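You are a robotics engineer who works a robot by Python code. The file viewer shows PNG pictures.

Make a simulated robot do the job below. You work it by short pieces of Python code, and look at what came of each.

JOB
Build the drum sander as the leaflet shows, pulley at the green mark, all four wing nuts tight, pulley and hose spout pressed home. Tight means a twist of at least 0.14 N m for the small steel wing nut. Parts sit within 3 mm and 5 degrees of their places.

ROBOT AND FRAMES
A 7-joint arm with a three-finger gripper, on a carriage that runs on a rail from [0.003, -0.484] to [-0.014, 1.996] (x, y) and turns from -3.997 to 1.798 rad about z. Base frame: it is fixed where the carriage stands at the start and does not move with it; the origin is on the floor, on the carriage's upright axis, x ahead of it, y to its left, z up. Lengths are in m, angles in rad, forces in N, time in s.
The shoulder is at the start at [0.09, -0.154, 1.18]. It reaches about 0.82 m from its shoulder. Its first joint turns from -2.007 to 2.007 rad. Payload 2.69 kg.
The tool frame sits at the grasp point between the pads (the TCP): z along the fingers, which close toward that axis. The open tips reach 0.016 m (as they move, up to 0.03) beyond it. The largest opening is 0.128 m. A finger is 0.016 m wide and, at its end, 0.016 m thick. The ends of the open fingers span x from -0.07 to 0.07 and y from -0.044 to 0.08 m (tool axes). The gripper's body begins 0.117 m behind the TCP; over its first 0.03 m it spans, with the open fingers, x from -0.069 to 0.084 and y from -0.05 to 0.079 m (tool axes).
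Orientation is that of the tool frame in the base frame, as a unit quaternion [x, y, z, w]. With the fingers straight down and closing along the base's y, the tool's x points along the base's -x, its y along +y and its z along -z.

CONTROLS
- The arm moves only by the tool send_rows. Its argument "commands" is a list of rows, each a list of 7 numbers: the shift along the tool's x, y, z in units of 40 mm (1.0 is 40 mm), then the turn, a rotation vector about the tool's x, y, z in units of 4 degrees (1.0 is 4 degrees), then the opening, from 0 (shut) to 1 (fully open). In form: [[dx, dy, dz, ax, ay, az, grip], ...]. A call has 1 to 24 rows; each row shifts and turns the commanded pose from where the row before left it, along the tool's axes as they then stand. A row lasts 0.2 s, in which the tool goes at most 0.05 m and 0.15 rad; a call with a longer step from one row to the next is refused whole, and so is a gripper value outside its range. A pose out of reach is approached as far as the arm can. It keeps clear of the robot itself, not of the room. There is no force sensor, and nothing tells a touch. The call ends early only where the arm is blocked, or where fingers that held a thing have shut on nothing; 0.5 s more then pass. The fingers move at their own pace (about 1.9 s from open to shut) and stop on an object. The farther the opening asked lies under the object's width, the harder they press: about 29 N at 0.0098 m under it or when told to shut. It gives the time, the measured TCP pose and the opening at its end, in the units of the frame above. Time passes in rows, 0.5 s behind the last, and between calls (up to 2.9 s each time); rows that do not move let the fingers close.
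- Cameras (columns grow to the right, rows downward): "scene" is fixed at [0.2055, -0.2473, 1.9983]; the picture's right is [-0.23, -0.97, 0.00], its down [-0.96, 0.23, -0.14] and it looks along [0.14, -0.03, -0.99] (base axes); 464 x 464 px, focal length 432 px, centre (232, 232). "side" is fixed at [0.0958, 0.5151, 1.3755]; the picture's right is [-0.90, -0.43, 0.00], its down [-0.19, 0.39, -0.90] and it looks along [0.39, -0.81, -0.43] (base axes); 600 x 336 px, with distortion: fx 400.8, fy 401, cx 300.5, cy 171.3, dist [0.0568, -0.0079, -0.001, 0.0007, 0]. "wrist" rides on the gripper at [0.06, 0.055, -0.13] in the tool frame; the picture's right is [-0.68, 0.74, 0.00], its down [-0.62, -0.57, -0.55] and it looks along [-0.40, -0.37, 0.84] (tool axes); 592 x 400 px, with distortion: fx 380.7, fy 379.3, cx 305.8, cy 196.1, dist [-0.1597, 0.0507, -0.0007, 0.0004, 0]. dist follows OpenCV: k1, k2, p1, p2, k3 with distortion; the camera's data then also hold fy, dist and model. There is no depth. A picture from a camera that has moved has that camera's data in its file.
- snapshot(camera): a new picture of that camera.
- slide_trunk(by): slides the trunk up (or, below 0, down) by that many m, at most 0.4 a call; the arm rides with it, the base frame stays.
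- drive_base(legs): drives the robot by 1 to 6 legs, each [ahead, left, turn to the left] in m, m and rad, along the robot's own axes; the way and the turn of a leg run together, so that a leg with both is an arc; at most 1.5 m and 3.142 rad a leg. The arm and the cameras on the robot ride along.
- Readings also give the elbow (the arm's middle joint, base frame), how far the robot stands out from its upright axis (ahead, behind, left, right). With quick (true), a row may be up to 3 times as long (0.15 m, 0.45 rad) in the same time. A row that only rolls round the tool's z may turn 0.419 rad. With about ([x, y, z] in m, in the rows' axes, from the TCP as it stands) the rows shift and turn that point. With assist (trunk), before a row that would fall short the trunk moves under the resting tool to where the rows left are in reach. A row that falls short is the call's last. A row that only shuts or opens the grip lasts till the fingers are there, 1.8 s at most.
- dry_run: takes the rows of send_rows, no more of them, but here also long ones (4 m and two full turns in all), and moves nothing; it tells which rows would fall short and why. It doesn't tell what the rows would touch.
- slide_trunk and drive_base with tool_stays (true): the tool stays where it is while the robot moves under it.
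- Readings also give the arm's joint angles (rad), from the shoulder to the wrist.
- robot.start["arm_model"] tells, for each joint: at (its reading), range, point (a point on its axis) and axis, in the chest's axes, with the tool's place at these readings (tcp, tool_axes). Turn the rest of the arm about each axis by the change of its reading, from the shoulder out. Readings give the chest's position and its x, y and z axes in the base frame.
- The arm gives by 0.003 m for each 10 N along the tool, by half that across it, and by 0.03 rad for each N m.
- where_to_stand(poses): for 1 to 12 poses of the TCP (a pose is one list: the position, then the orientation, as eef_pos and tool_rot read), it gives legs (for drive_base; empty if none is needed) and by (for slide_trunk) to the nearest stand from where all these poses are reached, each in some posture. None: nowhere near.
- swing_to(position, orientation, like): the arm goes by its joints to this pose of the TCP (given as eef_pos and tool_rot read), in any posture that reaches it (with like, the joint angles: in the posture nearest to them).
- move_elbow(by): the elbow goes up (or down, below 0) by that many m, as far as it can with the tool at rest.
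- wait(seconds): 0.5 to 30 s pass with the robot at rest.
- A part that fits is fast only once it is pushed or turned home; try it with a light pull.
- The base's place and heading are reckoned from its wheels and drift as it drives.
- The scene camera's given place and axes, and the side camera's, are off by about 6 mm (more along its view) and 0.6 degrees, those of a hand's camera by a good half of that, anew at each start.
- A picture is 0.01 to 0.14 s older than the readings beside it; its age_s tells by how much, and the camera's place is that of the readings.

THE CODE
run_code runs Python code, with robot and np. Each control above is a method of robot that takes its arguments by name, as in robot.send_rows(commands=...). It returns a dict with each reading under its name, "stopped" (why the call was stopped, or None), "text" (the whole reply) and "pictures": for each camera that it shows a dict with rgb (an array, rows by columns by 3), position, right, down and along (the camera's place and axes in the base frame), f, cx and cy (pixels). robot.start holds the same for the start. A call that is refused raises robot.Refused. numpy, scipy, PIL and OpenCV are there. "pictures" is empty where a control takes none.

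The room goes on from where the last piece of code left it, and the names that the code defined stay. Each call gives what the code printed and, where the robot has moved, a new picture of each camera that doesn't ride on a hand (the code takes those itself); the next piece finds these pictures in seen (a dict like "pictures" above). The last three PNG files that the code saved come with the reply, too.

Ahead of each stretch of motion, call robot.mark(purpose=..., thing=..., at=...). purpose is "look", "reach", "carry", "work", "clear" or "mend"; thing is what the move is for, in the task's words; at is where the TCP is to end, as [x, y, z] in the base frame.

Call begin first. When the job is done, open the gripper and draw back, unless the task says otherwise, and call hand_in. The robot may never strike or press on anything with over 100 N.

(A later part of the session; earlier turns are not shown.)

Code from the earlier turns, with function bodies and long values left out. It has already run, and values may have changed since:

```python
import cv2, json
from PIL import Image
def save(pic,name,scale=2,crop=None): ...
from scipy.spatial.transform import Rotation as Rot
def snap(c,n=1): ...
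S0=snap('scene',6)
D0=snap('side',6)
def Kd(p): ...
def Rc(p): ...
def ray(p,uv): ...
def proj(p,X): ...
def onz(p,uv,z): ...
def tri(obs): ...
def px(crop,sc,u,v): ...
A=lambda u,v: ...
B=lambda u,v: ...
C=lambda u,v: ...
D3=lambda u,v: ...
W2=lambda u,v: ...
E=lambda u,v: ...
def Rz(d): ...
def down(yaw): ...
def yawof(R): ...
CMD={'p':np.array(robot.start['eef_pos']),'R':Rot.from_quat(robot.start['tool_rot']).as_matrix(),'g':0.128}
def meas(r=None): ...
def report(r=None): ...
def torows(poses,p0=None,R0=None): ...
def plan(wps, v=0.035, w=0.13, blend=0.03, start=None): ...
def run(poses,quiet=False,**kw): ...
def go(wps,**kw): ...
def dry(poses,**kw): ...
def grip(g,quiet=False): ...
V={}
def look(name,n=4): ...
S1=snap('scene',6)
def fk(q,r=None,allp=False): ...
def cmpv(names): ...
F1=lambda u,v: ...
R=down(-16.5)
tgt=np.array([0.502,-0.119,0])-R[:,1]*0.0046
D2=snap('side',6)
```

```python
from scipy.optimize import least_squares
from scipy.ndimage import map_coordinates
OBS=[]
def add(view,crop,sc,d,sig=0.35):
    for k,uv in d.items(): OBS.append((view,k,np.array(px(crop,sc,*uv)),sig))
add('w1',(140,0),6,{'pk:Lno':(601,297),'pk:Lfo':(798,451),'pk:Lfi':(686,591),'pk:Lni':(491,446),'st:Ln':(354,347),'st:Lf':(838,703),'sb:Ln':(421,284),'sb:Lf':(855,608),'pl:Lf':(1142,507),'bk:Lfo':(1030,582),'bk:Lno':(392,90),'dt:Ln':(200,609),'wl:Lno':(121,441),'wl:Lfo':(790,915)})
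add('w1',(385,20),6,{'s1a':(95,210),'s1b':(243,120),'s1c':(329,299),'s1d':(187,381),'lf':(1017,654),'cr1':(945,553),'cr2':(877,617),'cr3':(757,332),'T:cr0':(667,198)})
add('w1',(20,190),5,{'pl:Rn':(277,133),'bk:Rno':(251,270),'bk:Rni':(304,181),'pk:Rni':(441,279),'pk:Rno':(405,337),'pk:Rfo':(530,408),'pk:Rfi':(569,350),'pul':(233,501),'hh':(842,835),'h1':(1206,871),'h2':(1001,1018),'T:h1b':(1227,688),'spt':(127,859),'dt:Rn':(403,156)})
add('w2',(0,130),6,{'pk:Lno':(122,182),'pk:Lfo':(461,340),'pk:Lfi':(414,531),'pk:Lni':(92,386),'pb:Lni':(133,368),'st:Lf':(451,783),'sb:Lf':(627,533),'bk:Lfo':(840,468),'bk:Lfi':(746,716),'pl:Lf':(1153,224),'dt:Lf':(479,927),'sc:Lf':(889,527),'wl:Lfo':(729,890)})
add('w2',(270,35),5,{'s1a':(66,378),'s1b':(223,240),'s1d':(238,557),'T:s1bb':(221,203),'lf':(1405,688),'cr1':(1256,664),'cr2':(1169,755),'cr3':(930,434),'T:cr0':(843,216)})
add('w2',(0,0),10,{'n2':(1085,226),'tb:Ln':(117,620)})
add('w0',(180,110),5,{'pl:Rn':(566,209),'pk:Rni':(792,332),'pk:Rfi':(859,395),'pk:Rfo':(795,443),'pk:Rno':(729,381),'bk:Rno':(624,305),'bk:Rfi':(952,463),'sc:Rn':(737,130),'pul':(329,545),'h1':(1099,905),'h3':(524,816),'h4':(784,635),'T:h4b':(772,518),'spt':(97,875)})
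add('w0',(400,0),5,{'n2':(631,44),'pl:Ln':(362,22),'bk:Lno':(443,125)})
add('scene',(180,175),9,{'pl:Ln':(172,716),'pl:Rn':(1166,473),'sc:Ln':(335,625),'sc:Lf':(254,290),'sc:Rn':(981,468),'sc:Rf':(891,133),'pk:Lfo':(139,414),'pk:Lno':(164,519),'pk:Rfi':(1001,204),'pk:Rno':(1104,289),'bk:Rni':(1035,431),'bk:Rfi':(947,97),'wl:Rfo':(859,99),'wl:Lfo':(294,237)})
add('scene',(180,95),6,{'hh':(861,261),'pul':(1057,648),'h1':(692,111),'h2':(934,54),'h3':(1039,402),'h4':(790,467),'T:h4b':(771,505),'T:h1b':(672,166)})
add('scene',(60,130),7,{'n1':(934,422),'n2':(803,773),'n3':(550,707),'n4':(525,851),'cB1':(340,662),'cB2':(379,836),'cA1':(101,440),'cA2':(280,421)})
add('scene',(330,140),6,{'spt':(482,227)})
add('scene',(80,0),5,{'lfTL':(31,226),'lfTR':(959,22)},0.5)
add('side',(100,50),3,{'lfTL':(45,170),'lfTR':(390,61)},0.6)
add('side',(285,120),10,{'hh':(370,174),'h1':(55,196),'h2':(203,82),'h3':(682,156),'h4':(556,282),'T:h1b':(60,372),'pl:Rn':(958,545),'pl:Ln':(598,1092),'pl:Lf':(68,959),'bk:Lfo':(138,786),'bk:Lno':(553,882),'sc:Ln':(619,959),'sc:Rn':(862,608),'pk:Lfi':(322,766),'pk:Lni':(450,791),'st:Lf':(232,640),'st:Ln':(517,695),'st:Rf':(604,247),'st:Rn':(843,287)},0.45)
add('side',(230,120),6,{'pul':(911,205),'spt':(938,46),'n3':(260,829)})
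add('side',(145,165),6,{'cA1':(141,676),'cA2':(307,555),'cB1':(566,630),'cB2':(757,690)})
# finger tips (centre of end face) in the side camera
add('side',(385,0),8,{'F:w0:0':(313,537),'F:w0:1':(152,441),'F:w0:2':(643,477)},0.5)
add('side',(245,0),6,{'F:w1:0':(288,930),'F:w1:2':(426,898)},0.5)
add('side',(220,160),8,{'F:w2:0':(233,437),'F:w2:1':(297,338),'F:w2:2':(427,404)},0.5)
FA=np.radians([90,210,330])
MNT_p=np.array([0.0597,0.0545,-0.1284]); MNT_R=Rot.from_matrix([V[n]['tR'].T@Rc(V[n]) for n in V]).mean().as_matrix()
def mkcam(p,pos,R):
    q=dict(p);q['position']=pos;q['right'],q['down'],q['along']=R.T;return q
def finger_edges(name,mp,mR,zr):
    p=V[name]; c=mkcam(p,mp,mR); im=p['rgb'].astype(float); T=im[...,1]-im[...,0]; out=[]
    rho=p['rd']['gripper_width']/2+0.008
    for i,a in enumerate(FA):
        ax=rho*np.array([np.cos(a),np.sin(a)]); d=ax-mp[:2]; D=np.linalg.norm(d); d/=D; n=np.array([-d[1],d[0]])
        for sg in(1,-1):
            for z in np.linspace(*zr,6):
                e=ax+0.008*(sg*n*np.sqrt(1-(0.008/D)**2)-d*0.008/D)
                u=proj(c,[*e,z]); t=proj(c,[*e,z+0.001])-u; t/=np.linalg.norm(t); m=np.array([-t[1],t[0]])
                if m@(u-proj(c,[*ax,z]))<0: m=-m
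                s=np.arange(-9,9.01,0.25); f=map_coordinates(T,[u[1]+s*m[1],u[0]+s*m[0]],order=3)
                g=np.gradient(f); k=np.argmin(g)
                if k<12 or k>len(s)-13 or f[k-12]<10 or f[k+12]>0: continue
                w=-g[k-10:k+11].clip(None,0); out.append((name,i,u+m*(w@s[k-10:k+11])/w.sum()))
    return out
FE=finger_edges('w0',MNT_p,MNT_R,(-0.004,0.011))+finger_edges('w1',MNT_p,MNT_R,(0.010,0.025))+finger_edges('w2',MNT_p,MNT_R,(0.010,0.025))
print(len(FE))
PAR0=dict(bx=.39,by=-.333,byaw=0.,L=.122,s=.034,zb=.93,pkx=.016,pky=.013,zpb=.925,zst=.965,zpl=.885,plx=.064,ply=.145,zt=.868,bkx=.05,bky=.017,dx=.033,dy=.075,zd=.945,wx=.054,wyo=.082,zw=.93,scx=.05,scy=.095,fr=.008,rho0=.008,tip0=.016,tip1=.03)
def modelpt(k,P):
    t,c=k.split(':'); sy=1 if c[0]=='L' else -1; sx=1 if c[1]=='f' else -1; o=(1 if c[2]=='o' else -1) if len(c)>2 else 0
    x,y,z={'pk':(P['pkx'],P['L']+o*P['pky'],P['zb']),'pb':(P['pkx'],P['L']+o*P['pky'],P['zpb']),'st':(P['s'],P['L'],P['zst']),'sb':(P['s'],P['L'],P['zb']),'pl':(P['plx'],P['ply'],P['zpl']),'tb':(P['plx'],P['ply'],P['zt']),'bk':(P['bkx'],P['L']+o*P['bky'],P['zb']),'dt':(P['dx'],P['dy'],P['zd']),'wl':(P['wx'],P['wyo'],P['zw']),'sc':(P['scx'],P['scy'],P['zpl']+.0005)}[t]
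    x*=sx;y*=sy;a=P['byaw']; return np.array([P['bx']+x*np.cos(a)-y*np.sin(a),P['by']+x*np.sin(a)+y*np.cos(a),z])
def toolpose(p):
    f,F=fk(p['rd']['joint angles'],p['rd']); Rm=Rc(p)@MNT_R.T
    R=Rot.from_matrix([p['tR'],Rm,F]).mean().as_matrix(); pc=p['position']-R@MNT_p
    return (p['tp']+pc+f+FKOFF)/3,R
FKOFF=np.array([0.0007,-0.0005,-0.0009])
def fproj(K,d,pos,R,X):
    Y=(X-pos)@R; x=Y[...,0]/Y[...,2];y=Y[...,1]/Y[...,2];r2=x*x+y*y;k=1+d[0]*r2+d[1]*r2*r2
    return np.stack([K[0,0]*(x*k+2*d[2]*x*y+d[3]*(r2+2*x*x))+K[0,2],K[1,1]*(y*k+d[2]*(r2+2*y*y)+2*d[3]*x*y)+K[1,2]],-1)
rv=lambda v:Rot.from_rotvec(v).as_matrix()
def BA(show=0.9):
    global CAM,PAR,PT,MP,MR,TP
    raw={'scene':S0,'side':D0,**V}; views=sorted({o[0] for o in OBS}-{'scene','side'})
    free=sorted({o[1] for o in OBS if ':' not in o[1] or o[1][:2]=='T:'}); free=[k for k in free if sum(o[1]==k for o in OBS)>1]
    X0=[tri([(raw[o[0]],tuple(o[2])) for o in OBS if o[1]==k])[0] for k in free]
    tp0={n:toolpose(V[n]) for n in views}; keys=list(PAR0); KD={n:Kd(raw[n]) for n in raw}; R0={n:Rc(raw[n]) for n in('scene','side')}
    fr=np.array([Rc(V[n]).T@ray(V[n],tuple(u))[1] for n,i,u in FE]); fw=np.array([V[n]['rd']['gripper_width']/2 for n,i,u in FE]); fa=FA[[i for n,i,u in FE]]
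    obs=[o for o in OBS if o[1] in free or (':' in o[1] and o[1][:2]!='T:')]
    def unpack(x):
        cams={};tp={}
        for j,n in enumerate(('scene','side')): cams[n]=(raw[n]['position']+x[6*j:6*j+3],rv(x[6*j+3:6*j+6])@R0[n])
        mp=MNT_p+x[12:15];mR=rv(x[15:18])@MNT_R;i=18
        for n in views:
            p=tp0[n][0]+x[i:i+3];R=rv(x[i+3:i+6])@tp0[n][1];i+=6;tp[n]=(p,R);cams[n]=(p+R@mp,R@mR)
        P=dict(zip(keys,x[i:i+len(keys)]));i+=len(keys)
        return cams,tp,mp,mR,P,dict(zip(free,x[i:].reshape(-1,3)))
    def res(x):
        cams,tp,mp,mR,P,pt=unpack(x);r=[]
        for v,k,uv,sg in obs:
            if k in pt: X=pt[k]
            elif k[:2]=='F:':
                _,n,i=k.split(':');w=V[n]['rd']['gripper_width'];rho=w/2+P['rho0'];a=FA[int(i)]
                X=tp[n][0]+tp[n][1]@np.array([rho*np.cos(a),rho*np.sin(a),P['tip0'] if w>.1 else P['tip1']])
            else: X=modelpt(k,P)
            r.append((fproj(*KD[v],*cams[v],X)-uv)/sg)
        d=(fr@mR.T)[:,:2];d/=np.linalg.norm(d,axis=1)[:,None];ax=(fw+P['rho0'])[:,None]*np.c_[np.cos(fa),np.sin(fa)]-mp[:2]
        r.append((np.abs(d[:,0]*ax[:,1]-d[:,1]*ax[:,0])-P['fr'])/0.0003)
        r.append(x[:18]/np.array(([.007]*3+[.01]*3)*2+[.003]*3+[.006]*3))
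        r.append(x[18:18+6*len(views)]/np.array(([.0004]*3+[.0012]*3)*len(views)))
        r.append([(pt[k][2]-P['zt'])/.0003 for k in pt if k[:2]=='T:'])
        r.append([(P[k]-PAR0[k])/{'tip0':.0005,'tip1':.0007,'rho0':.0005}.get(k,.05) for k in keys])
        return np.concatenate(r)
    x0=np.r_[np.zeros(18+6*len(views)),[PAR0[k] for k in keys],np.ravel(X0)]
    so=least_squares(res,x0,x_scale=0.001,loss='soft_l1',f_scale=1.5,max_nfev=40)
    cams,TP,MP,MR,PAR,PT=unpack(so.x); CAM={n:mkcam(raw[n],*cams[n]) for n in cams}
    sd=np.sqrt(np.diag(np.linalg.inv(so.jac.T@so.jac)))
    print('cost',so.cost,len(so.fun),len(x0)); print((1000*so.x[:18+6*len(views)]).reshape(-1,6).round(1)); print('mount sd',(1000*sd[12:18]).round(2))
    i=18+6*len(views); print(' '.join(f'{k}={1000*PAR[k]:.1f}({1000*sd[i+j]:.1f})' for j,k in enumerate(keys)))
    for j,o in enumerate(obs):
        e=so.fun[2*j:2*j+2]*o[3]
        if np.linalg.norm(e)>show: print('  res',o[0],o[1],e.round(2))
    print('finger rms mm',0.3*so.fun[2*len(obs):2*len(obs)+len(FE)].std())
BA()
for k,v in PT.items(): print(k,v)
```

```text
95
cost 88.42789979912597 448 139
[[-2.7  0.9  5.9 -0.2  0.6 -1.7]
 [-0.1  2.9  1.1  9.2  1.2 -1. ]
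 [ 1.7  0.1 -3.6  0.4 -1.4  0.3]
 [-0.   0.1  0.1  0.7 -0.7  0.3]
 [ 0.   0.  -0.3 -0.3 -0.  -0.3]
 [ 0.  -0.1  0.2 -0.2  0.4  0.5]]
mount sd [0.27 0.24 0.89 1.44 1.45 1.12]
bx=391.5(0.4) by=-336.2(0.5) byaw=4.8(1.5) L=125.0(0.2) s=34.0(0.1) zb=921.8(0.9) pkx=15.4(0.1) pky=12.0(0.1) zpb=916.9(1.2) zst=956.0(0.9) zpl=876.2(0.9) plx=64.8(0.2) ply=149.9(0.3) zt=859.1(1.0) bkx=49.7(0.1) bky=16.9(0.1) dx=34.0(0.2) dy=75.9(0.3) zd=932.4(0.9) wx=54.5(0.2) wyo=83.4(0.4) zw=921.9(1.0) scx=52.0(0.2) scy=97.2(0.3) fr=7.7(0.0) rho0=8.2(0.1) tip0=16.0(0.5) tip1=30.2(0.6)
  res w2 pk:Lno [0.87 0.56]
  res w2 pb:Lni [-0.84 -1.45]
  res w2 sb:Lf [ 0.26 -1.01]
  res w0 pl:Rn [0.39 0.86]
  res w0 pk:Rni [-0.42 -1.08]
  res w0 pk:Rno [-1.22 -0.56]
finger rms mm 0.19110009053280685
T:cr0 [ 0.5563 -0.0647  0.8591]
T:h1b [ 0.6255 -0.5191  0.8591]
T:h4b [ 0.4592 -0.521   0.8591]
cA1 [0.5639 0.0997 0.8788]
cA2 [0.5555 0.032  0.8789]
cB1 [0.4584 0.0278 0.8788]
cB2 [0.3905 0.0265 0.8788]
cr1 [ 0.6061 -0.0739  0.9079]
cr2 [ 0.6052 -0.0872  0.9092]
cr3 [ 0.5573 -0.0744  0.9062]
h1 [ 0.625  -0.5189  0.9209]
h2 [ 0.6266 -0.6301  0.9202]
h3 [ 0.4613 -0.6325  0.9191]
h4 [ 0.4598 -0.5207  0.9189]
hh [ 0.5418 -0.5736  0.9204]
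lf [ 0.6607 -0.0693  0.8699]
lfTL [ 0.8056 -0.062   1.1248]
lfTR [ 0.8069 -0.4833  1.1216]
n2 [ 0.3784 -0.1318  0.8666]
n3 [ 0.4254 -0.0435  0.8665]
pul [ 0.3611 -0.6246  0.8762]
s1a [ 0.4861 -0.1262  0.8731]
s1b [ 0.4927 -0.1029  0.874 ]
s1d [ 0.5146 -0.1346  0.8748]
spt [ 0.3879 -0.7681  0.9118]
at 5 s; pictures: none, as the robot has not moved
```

```python
def wcam(n):
    if n in CAM: return CAM[n]
    p,R=toolpose(V[n]); return mkcam(V[n],p+R@MP,R@MR)
def tcam(n): return mkcam(V[n],MP,MR)
def tpose(n): return TP[n] if n in TP else toolpose(V[n])
def fix(c,n=4):
    p=snap(c,n); q=dict(CAM[c]); q['rgb']=p['rgb']; return q
def overlay(c,name,lines=(),pts=(),sc=6,crop=None,pad=25):
    L=[np.atleast_2d(proj(c,l)) for l in lines]; Q=[proj(c,p) for p in pts]
    if crop is None:
        al=np.vstack(L+Q); h,w=c['rgb'].shape[:2]
        crop=(max(0,int(al[:,0].min()-pad)),max(0,int(al[:,1].min()-pad)),min(w,int(al[:,0].max()+pad)),min(h,int(al[:,1].max()+pad)))
        sc=max(1,min(sc,int(1400/(crop[2]-crop[0])),int(1100/(crop[3]-crop[1])))); print(name,'crop',crop,'sc',sc)
    a=cv2.resize(np.ascontiguousarray(c['rgb'][crop[1]:crop[3],crop[0]:crop[2]]),None,fx=sc,fy=sc,interpolation=cv2.INTER_CUBIC)
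    f=lambda u:(((u-crop[:2]+.5)*sc-.5)*16).round().astype(np.int32)
    cols=[(0,255,255),(255,0,255),(0,255,0),(255,60,60)]
    for i,l in enumerate(L): cv2.polylines(a,[f(l)],False,cols[i%4],1,cv2.LINE_AA,4)
    for q in Q: cv2.circle(a,tuple(int(x) for x in f(q)),32,(255,0,0),-1,cv2.LINE_AA,4)
    Image.fromarray(a).save(name)
def rect(c,hx,hy,yaw,R=None):
    R=Rz(yaw) if R is None else R
    k=np.array([[hx,hy,0],[-hx,hy,0],[-hx,-hy,0],[hx,-hy,0],[hx,hy,0]])
    k=np.vstack([np.linspace(a,b,8) for a,b in zip(k,k[1:])]); return np.array(c)+k@R.T
def circ(c,r,R=np.eye(3),n=48):
    a=np.linspace(0,2*np.pi,n+1); return np.array(c)+np.c_[r*np.cos(a),r*np.sin(a),0*a]@R.T
def edgefind(c,X,Tn,rng=3,thr=2.5):
    # strongest colour edge across the projected curve at X with tangent Tn
    im=c['rgb'].astype(float); u=proj(c,X); t=proj(c,X+1e-4*Tn)-u; t/=np.linalg.norm(t); m=np.array([-t[1],t[0]])
    if not(3<u[0]<im.shape[1]-4 and 3<u[1]<im.shape[0]-4): return None
    s=np.arange(-rng,rng+.01,.1); f=np.stack([np.mean([map_coordinates(c.setdefault('_sp%d'%k,__import__('scipy').ndimage.spline_filter(im[...,k])) if '_sp%d'%k not in c else c['_sp%d'%k],[u[1]+s*m[1]+o*t[1],u[0]+s*m[0]+o*t[0]],order=3,prefilter=False) for o in(-1,0,1)],0) for k in range(3)],1)
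    g=np.linalg.norm(np.gradient(f,axis=0),axis=1)*10; k=np.argmax(g)
    if k<2 or k>len(s)-3 or g[k]<thr: return None
    return u+m*s[k]
def fitrect(c,ctr,hx,hy,yaw,rng=3,fixed=False,R0=np.eye(3)):
    c=dict(c); x=np.array([ctr[0],ctr[1],yaw,hx,hy]); z=ctr[2]
    for it in range(3):
        R=Rz(x[2]); E=[]
        for ax in(0,1):
            for sg in(1,-1):
                for t in np.linspace(-.85,.85,16):
                    l=np.zeros(3); l[ax]=sg*x[3+ax]; l[1-ax]=t*x[4-ax]
                    u=edgefind(c,np.array([x[0],x[1],z])+R@l,R[:,1-ax],rng if it==0 else 2)
                    if u is not None: E.append((ax,sg,onz(c,tuple(u),z)))
        f=lambda x:[sg*((X[:2]-x[:2])@Rz(x[2])[:2,ax])-x[3+ax] for ax,sg,X in E]+[(x[3]-hx)*(30 if fixed else .01),(x[4]-hy)*(30 if fixed else .01)]
        so=least_squares(f,x,loss='cauchy',f_scale=0.0002,x_scale=[.001,.001,1,.001,.001]); x=so.x
    print('rect',x,'n',len(E),'med mm %.2f'%(1000*np.median(np.abs(so.fun)))); return x
for n in['w1','w2']:
    x=fitrect(wcam(n),(0.5037,-0.1187,0.874),.015,.012,-16.3)
    y=fitrect(wcam(n),(0.3909,-0.2112,0.9218),.0155,.0123,0.3)
overlay(wcam('w2'),'a.png',[rect((x[0],x[1],.874),.015,.012,x[2]),rect((x[0],x[1],.859),.015,.012,x[2])],sc=9)
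overlay(wcam('w2'),'b.png',[rect((y[0],y[1],.9218),y[3],y[4],y[2]),rect((y[0],y[1],.9158),y[3],y[4],y[2])],sc=9)
print(TP['w2'][0]-CMD['p'],TP['w1'][0]-V['w1']['cmd']['p'],TP['w0'][0]-V['w0']['cmd']['p'])
for n in TP: print(Rot.from_matrix(TP[n][1]@V[n]['cmd']['R'].T).as_rotvec())
```

```text
rect [  0.5035  -0.119  -17.2549   0.0153   0.0121] n 64 med mm 0.09
rect [ 0.3908 -0.2113  0.2621  0.0156  0.0124] n 64 med mm 0.07
rect [  0.5037  -0.1186 -17.1452   0.0152   0.0121] n 55 med mm 0.06
rect [ 0.3908 -0.2112  0.4986  0.0156  0.0123] n 64 med mm 0.01
a.png crop (257, 49, 373, 170) sc 9
b.png crop (0, 129, 107, 243) sc 9
[ 0.0003  0.0007 -0.0018] [-0.001   0.0014 -0.0011] [-0.0006  0.0002  0.0003]
[ 0.0006 -0.0002  0.0016]
[-0.0034  0.001   0.0024]
[ 0.0015 -0.0001  0.0034]
at 5 s; pictures: a.png, b.png
```

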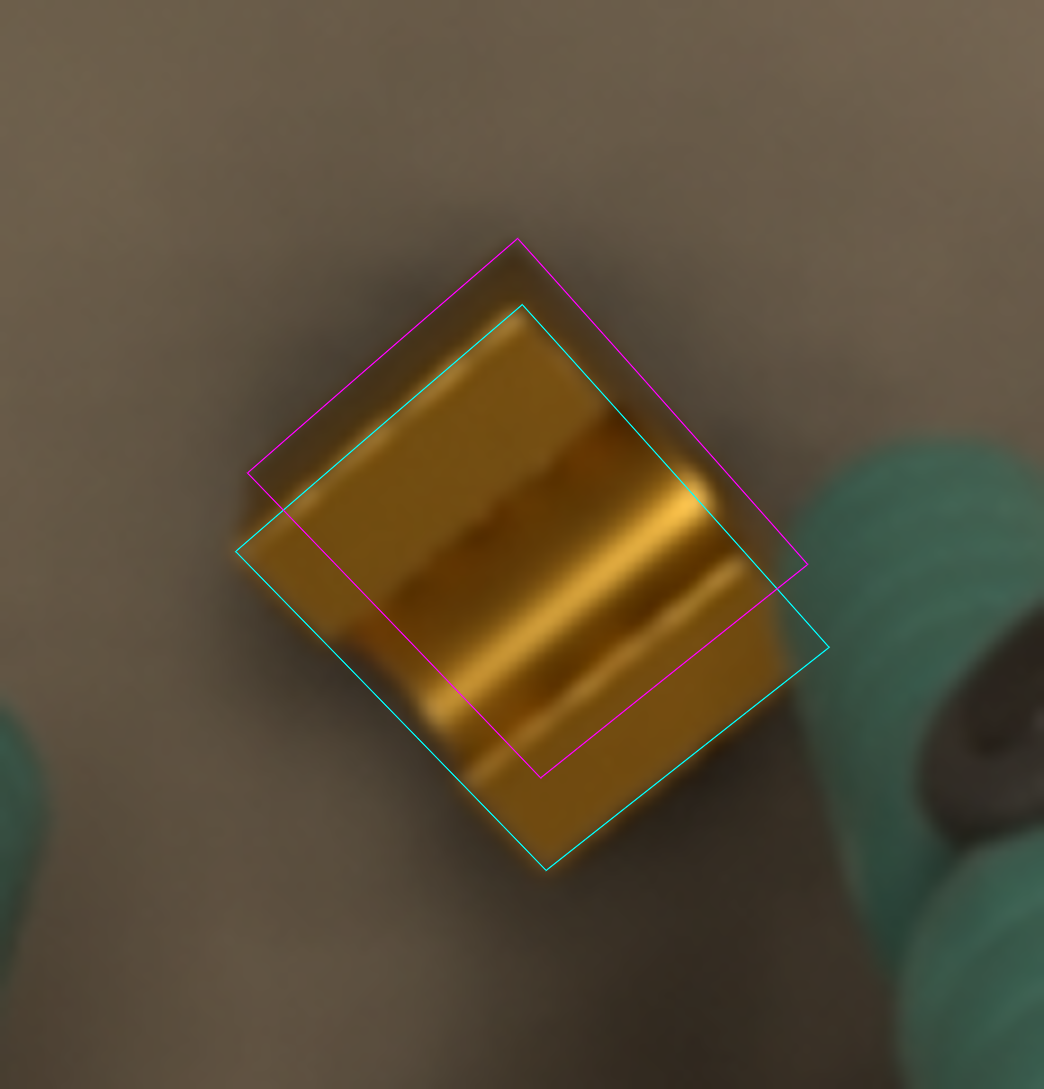

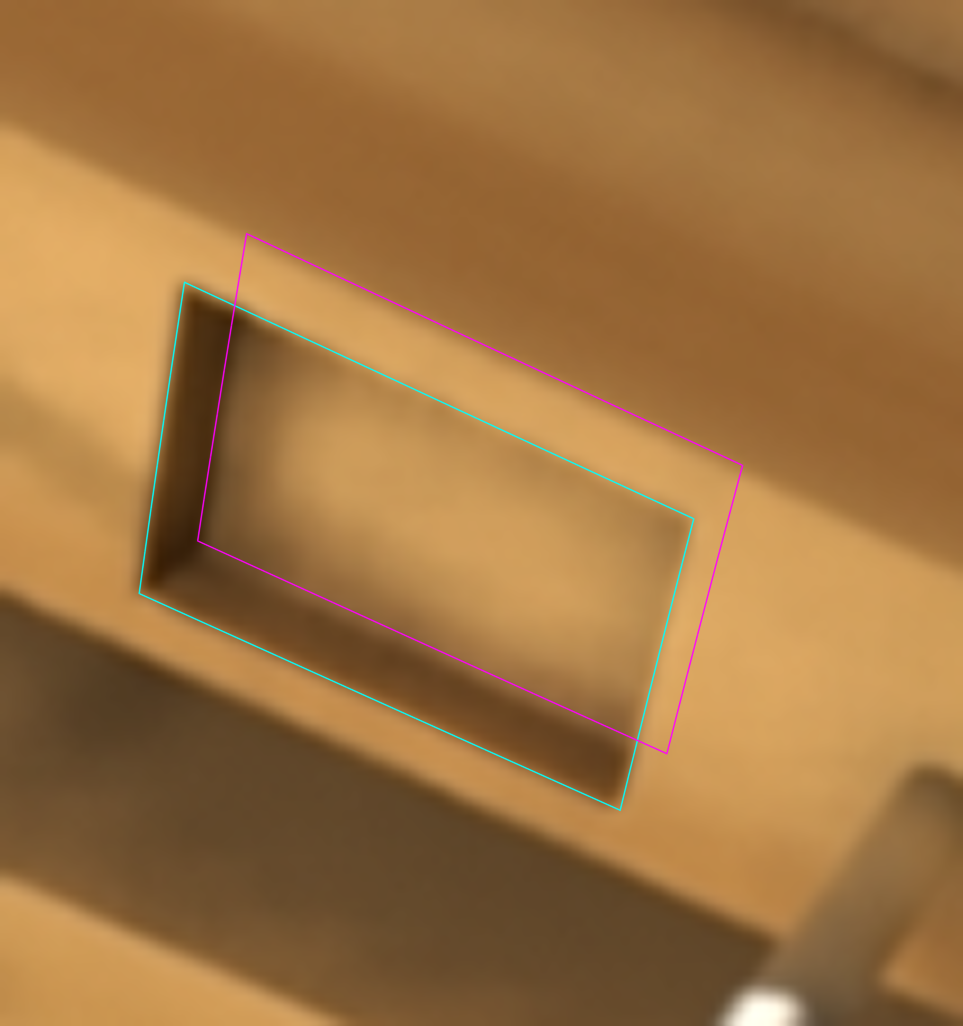

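```python
def sync(n,rot=False):
    p,R=tpose(n); CMD['p']=p.copy()
    if rot: CMD['R']=R.copy()
sync('w2'); CMD['R']=Rz(0.15)@CMD['R']
R=down(-17.1); tgt=np.array([0.5035,-0.1186,0.8941])-R[:,1]*0.0046
robot.mark(purpose='reach',thing='first bearing shell',at=list(tgt))
pl=plan([((tgt[0],tgt[1],0.92),R,None),(tgt,R,None)],v=0.022)
run(pl+[(tgt,R,0.046),(tgt,R,0.027)])
p=look('w3'); print(toolpose(p)[0]); c=wcam('w3')
overlay(c,'a.png',[rect((0.5035,-0.1186,.875),.015,.012,-17.1)],sc=6,pad=50)
save(snap('side',4),'b.png',10,(225,190,305,250))
```

```text
t 6.6 p [ 0.5011 -0.1224  0.8954] yaw -17.25 err mm [-1.   0.6  1.3] rot err mrad [ 0.3  2.  -2.6] w 0.0312 q [0.494, -0.337, 0.719, 2.175, -0.068, 0.288, 0.068] chest z 1.2007 stopped None
[ 0.5013 -0.1224  0.8955]
a.png crop (224, 68, 408, 243) sc 6
at 7 s; pictures: scene, side, a.png, b.png
```

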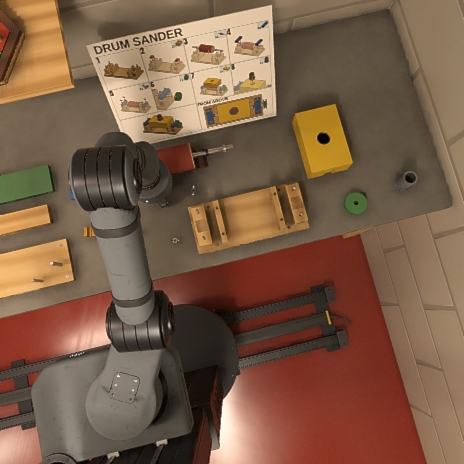

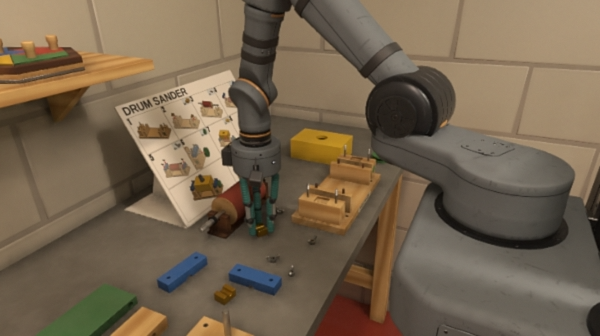

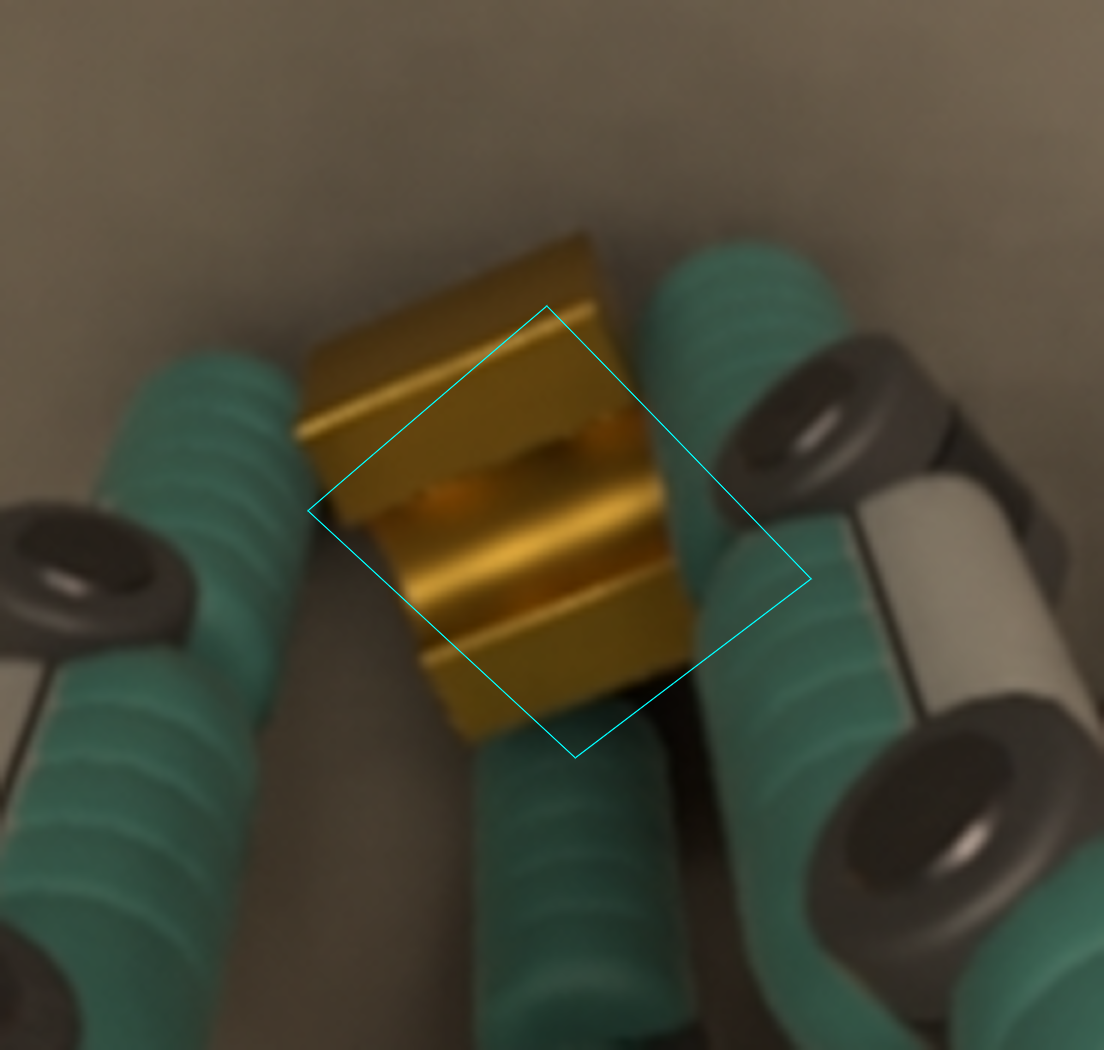

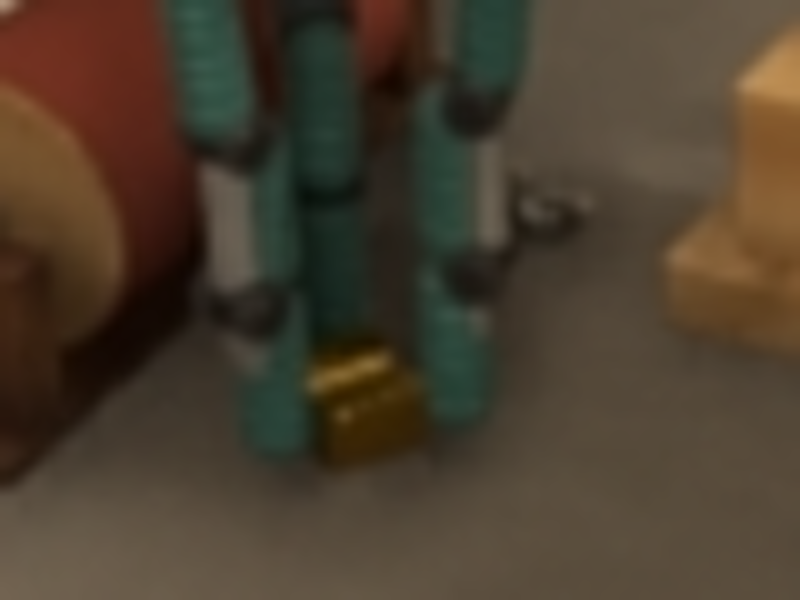

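```python
def pnp(c,Xm,uvs,p0,R0,wt=0.0):
    K,d=Kd(c);Rcam=Rc(c);Xm=np.array(Xm,float);uvs=np.array(uvs)
    f=lambda x:np.r_[(fproj(K,d,c['position'],Rcam,x[:3]+Xm@(rv(x[3:])@R0).T)-uvs).ravel(),wt*x[3:5]]
    so=least_squares(f,np.r_[p0,0,0,0]);R=rv(so.x[3:])@R0
    print('pnp',so.x[:3],'euler zyx',Rot.from_matrix(R).as_euler('ZYX',degrees=True).round(2),'res',so.fun.round(1)); return so.x[:3],R
G=lambda u,v:px((224,68),6,u,v)
c=wcam('w3')
Xm=np.array([(-15,-12,0),(-15,12,0),(15,-12,0),(-15,12,-16),(-15,-12,-16),(6,-12,0),(-6,-12,0)])/1000
pnp(c,Xm,[G(293,432),G(594,299),G(469,745),G(587,227),G(312,348),G(417,658),G(345,530)],(0.5035,-0.1186,.875),Rz(-37),10)
x=fitrect(c,(0.500,-0.1205,.875),.015,.012,-37,rng=4,fixed=True)
overlay(c,'a.png',[rect((x[0],x[1],.875),.015,.012,x[2]),rect((x[0],x[1],.859),.015,.012,x[2])],sc=8)
```

```text
pnp [ 0.5008 -0.1191  0.8755] euler zyx [-34.76  -1.01   0.33] res [-0.2 -0.3 -0.2  0.2 -0.1  0.2  0.1 -0.1 -0.3  0.1  0.2 -0.2  0.5  0.1 -0.1 -0.2]
rect [  0.5008  -0.1192 -34.7065   0.015    0.012 ] n 50 med mm 0.20
a.png crop (247, 80, 373, 216) sc 8
at 7 s; pictures: a.png
```

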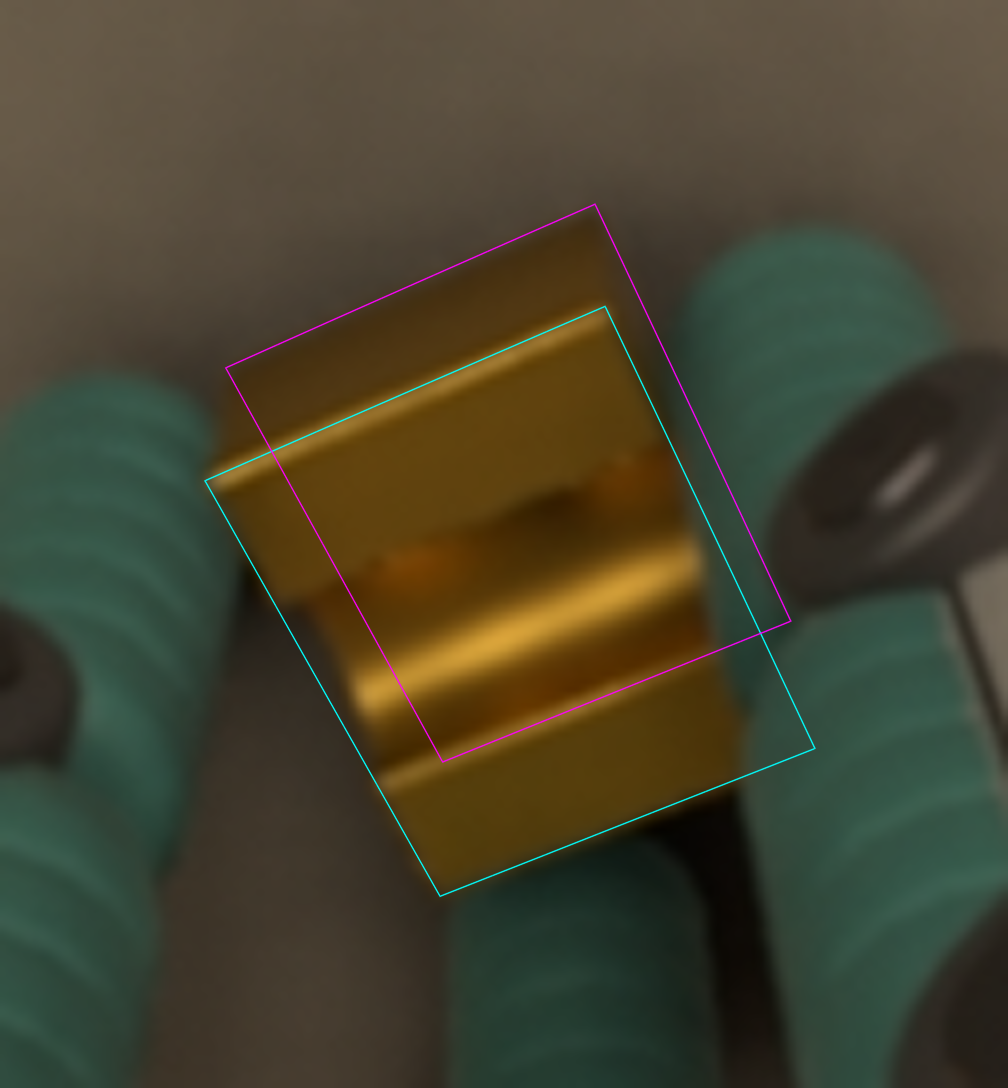

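```python
def fingers(n,zr=(0.012,0.026)):
    fe=finger_edges(n,MP,MR,zr); c=tcam(n); out=[]
    for i in range(3):
        d=np.array([ray(c,tuple(u))[1][:2] for _,j,u in fe if j==i])
        if len(d)<2: out.append(None); continue
        d/=np.linalg.norm(d,axis=1)[:,None]; rho=V[n]['rd']['gripper_width']/2+PAR['rho0']; ax=rho*np.array([np.cos(FA[i]),np.sin(FA[i])])-MP[:2]
        print(n,i,(1000*(d[:,0]*ax[1]-d[:,1]*ax[0])).round(1))
for n in['w2','w3']: fingers(n)
p=look('w3b'); print(np.abs(p['rgb'].astype(float)-V['w3']['rgb']).max())
def flines(w,zs=(0.030,0.022,0.014)): return [circ(((w/2+.0082)*np.cos(a),(w/2+.0082)*np.sin(a),z),.0078) for z in zs for a in FA]
overlay(tcam('w3'),'a.png',flines(0.0312),sc=6,pad=40)
overlay(tcam('w2'),'b.png',flines(0.0456),sc=6,pad=20)
```

```text
w2 0 [-7.6 -7.6 -8.1 -8.  -7.9 -8.   7.7  7.7]
w2 1 [-7.6 -7.9 -8.  -7.7 -7.7 -7.6  7.9  8.2  8.2  8.   8. ]
w2 2 [-7.9 -7.8 -7.7 -7.8 -7.7 -7.7  7.6  7.4  7.6  7.6  7.8  7.9]
w3 0 [-8.  -8.  -8.1 -8.6 -8.9 -8.8  7.4  7.4]
w3 1 [-7.9 -7.9 -7.7 -7.9 -7.9 -7.8  7.6  7.7  7.5]
w3 2 [-5.6 -7.4 -7.5 -7.5 -7.4 -7.2  8.1  8.1  8.3  9.   8.6  7.8]
5.0
a.png crop (198, 65, 409, 265) sc 5
b.png crop (201, 74, 403, 256) sc 6
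at 7 s; pictures: a.png, b.png
```

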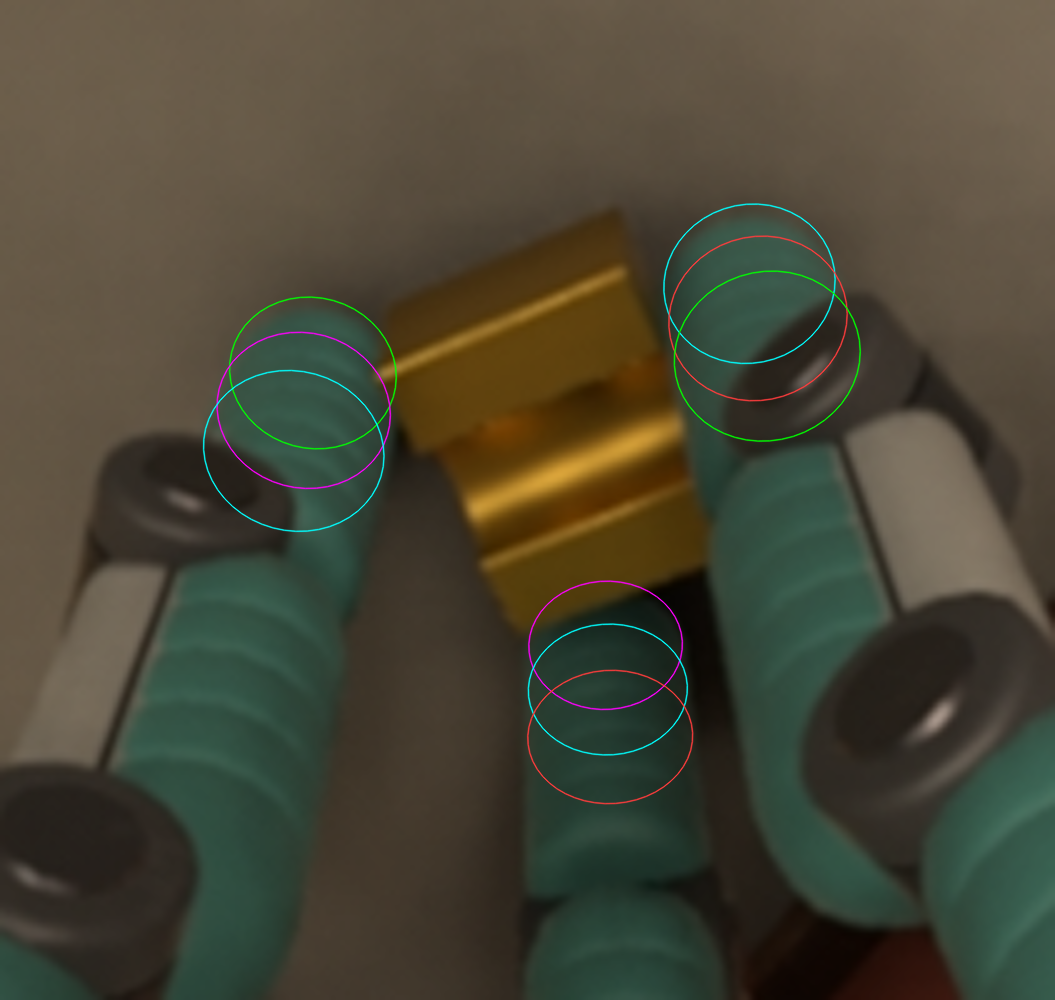

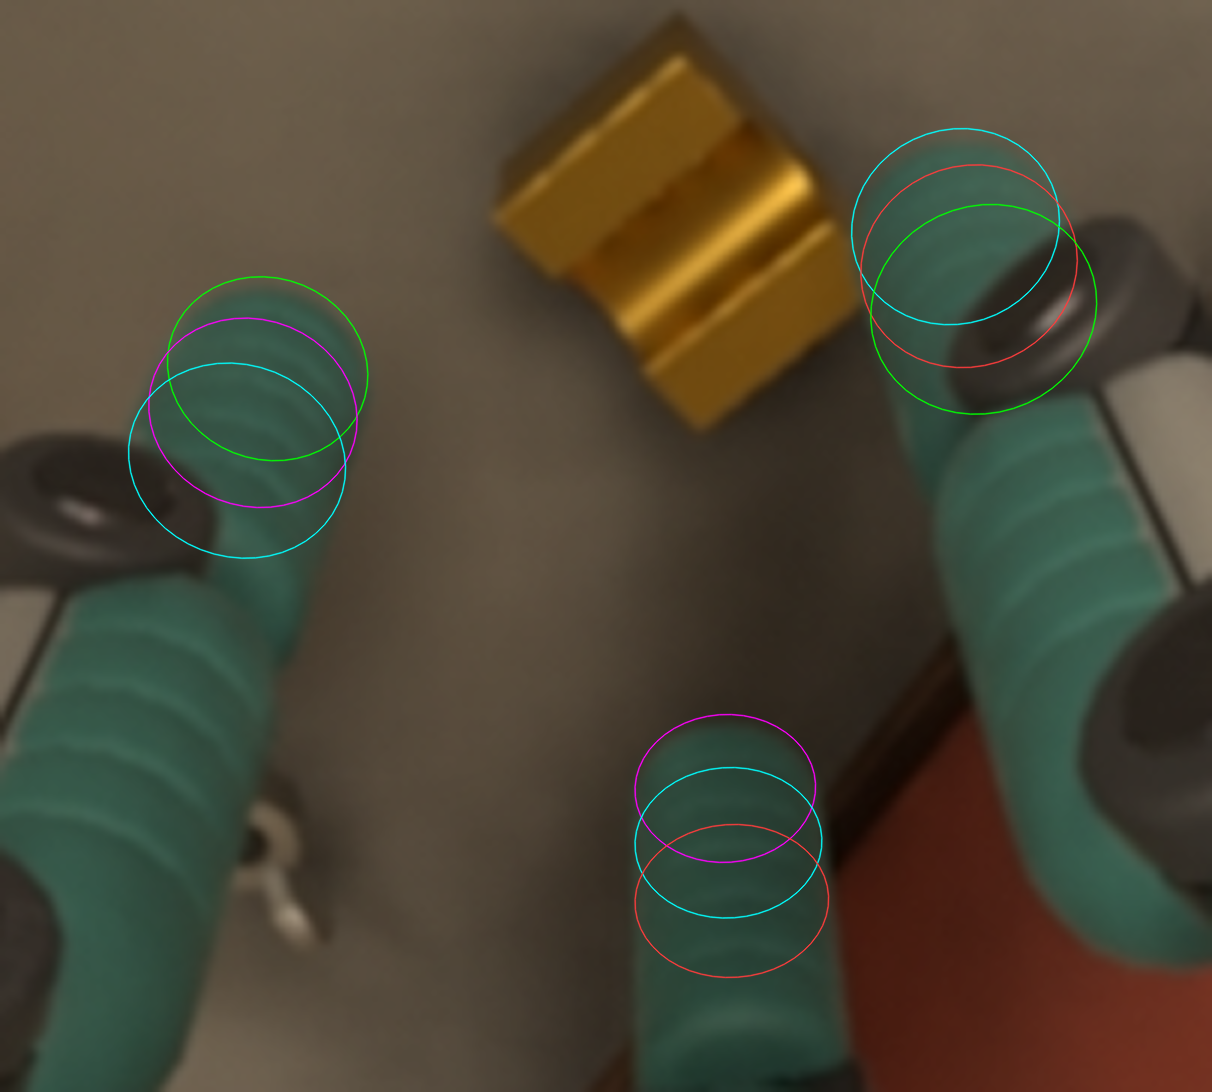

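```python
sync('w3')
R=down(-34.7); tgt=np.array([0.5008,-0.1192,0.8928])-R[:,1]*0.006
robot.mark(purpose='mend',thing='first bearing shell',at=list(tgt))
grip(0.041,True)
go([(tgt,R,None)])
p=look('w4'); c=wcam('w4'); tp,tR=tpose('w4'); print(tp,yawof(tR))
x=fitrect(c,(0.5008,-0.1192,.875),.015,.012,-34.7,fixed=True)
print('in tool',tR.T@(np.array([x[0],x[1],.875])-tp))
overlay(c,'a.png',[rect((x[0],x[1],.875),.015,.012,x[2]),rect((x[0],x[1],.859),.015,.012,x[2])],sc=6,pad=45)
```

```text
t 8.7 p [ 0.4977 -0.1223  0.8922] yaw -34.80 err mm [ 0.3  1.8 -0.6] rot err mrad [ 2.5  1.3 -1.8] w 0.0405 q [0.461, -0.278, 0.721, 2.197, -0.052, 0.26, 0.346] chest z 1.2007 stopped None
[ 0.4971 -0.1228  0.8925] -34.804343051505874
rect [  0.5005  -0.1183 -35.4847   0.015    0.012 ] n 51 med mm 0.10
in tool [-0.0003  0.0056  0.0175]
a.png crop (230, 59, 405, 239) sc 6
at 9 s; pictures: scene, side, a.png
```

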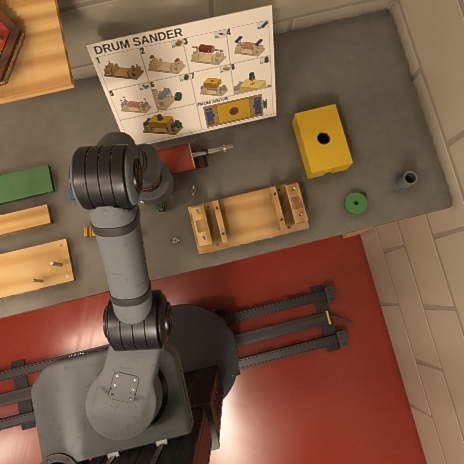

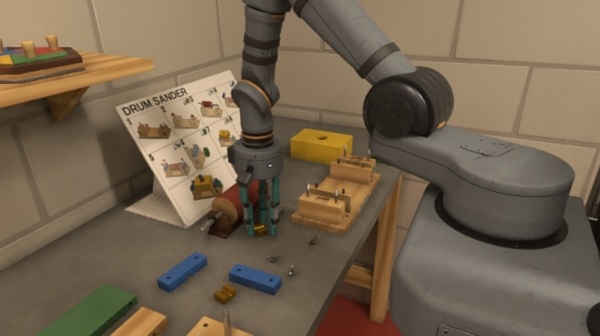

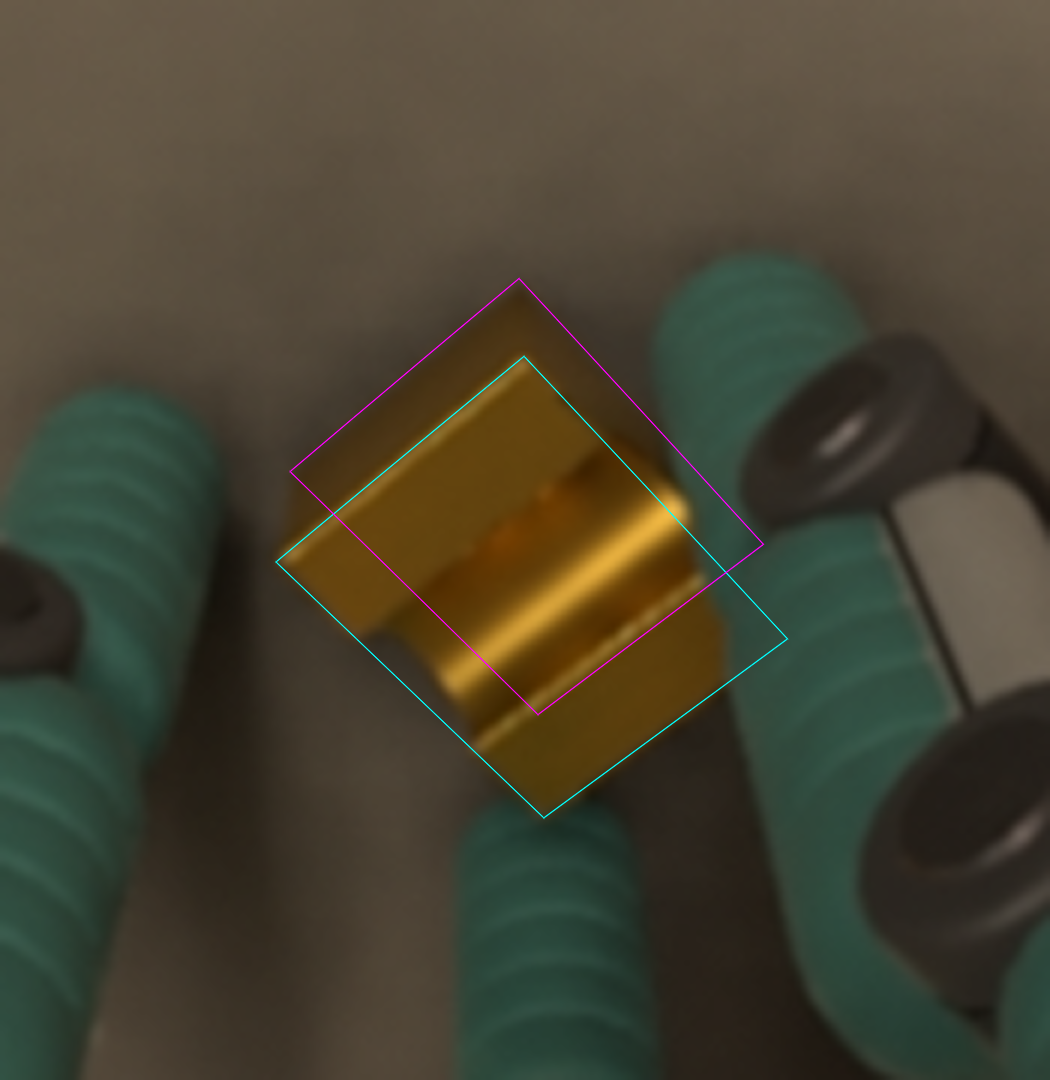

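```python
grip(0.0298)
p=look('w5'); c=wcam('w5'); tp,tR=tpose('w5'); print(tp,yawof(tR))
x=fitrect(c,(0.500,-0.119,.875),.015,.012,-35,fixed=True)
print('in tool',tR.T@(np.array([x[0],x[1],.875])-tp))
overlay(c,'a.png',[rect((x[0],x[1],.875),.015,.012,x[2]),rect((x[0],x[1],.859),.015,.012,x[2])],sc=6,pad=45)
```

```text
t 9.3 p [ 0.4977 -0.1223  0.8923] yaw -34.80 err mm [ 0.3  1.8 -0.5] rot err mrad [ 2.5  1.3 -1.8] w 0.032 q [0.461, -0.278, 0.721, 2.197, -0.051, 0.26, 0.346] chest z 1.2007 stopped None
[ 0.4971 -0.1228  0.8925] -34.82019280549514
rect [  0.4992  -0.1202 -46.2303   0.015    0.012 ] n 46 med mm 0.07
in tool [-0.0003  0.0033  0.0175]
a.png crop (228, 63, 399, 242) sc 6
at 9 s; pictures: scene, side, a.png
```

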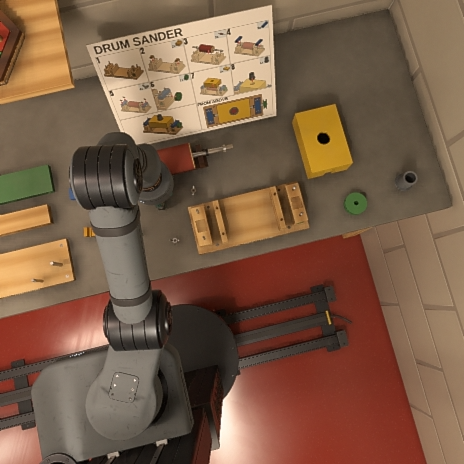

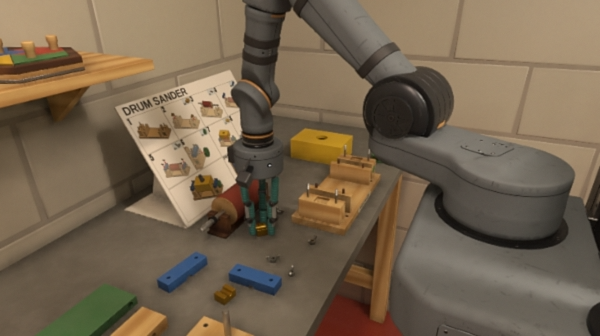

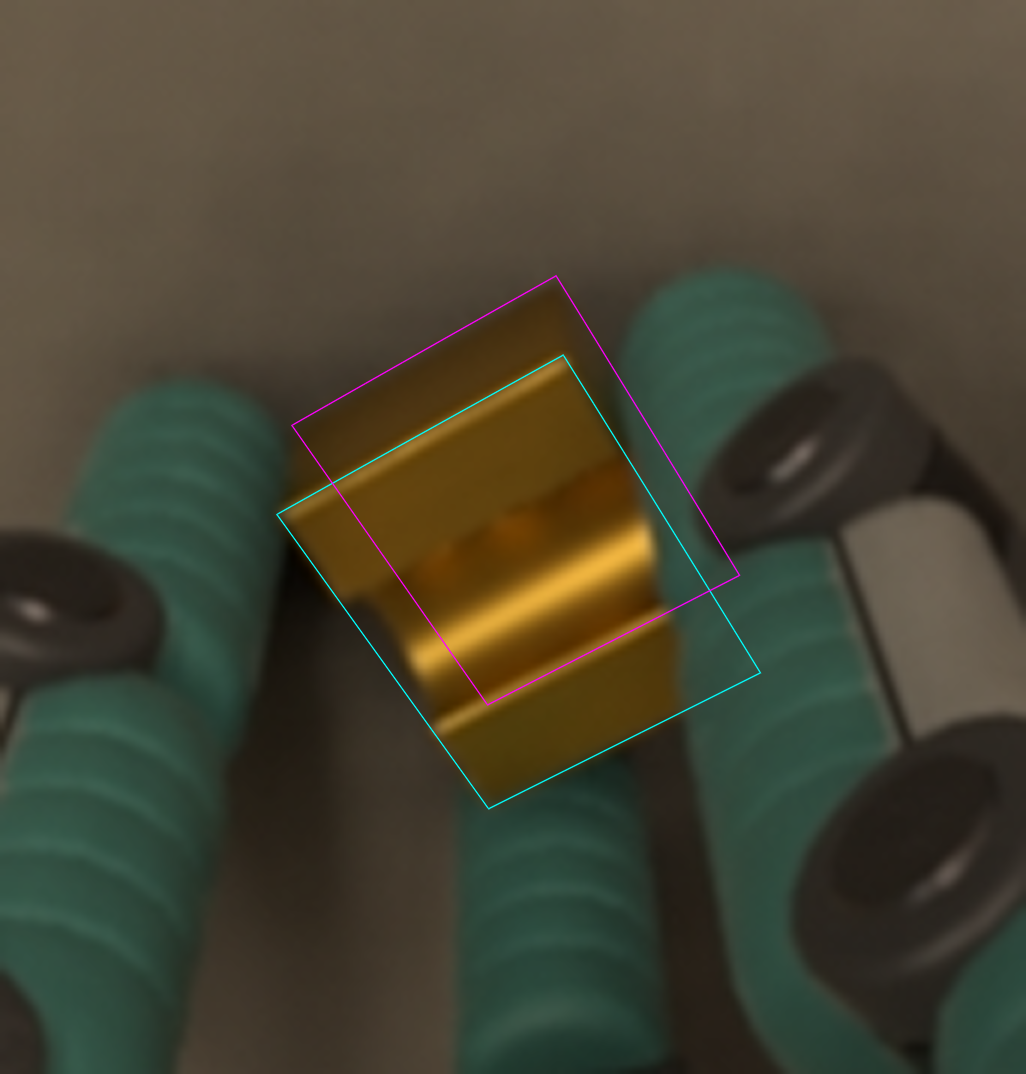

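```python
def inhand(n,po,Ro):
    tp,tR=tpose(n); return tR.T@(np.array(po)-tp),tR.T@Ro
def toolfor(h,po,Ro):
    R=Ro@h[1].T; return np.array(po)-R@h[0],R
def lvl(R): return down(yawof(R))
sync('w5'); H=inhand('w5',(x[0],x[1],.875),Rz(x[2]))
PKL=np.array([0.3908,-0.2112,0.9218]); BY=0.3
tg,R=toolfor(H,PKL+[0,0,0.016+0.014],Rz(BY)); R=lvl(R)
robot.mark(purpose='carry',thing='first bearing shell',at=list(tg-[0,0,.017]))
p0=CMD['p']
go([((p0[0],p0[1],1.015),None,None),((tg[0],tg[1],1.015),R,None),(tg,R,None)],v=0.03,blend=0.022)
p=look('w6'); c=wcam('w6'); tp,tR=tpose('w6'); print(tp-tg,yawof(tR))
po=tp+tR@H[0]; x=fitrect(c,po,.015,.012,BY,fixed=True)
overlay(c,'a.png',[rect((x[0],x[1],po[2]),.015,.012,x[2]),rect((x[0],x[1],po[2]-.016),.015,.012,x[2]),rect(PKL,.0156,.0124,BY)]+[circ(modelpt(k,PAR),.003) for k in('st:Ln','st:Lf')],sc=6,pad=30)
```

```text
t 12.6 p [ 0.3923 -0.2152  0.9695] yaw 11.59 err mm [ 1.1 -0.7  0.2] rot err mrad [-0.2  2.  -2.1] w 0.032 q [0.819, -0.398, 0.363, 2.428, -0.103, 0.408, -0.726] chest z 1.2008 stopped None
[ 0.0015 -0.0012 -0.0002] 11.478262020517516
rect [ 0.3923 -0.2122  0.3755  0.015   0.012 ] n 43 med mm 0.17
a.png crop (234, 60, 388, 251) sc 5
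at 13 s; pictures: scene, side, a.png
```

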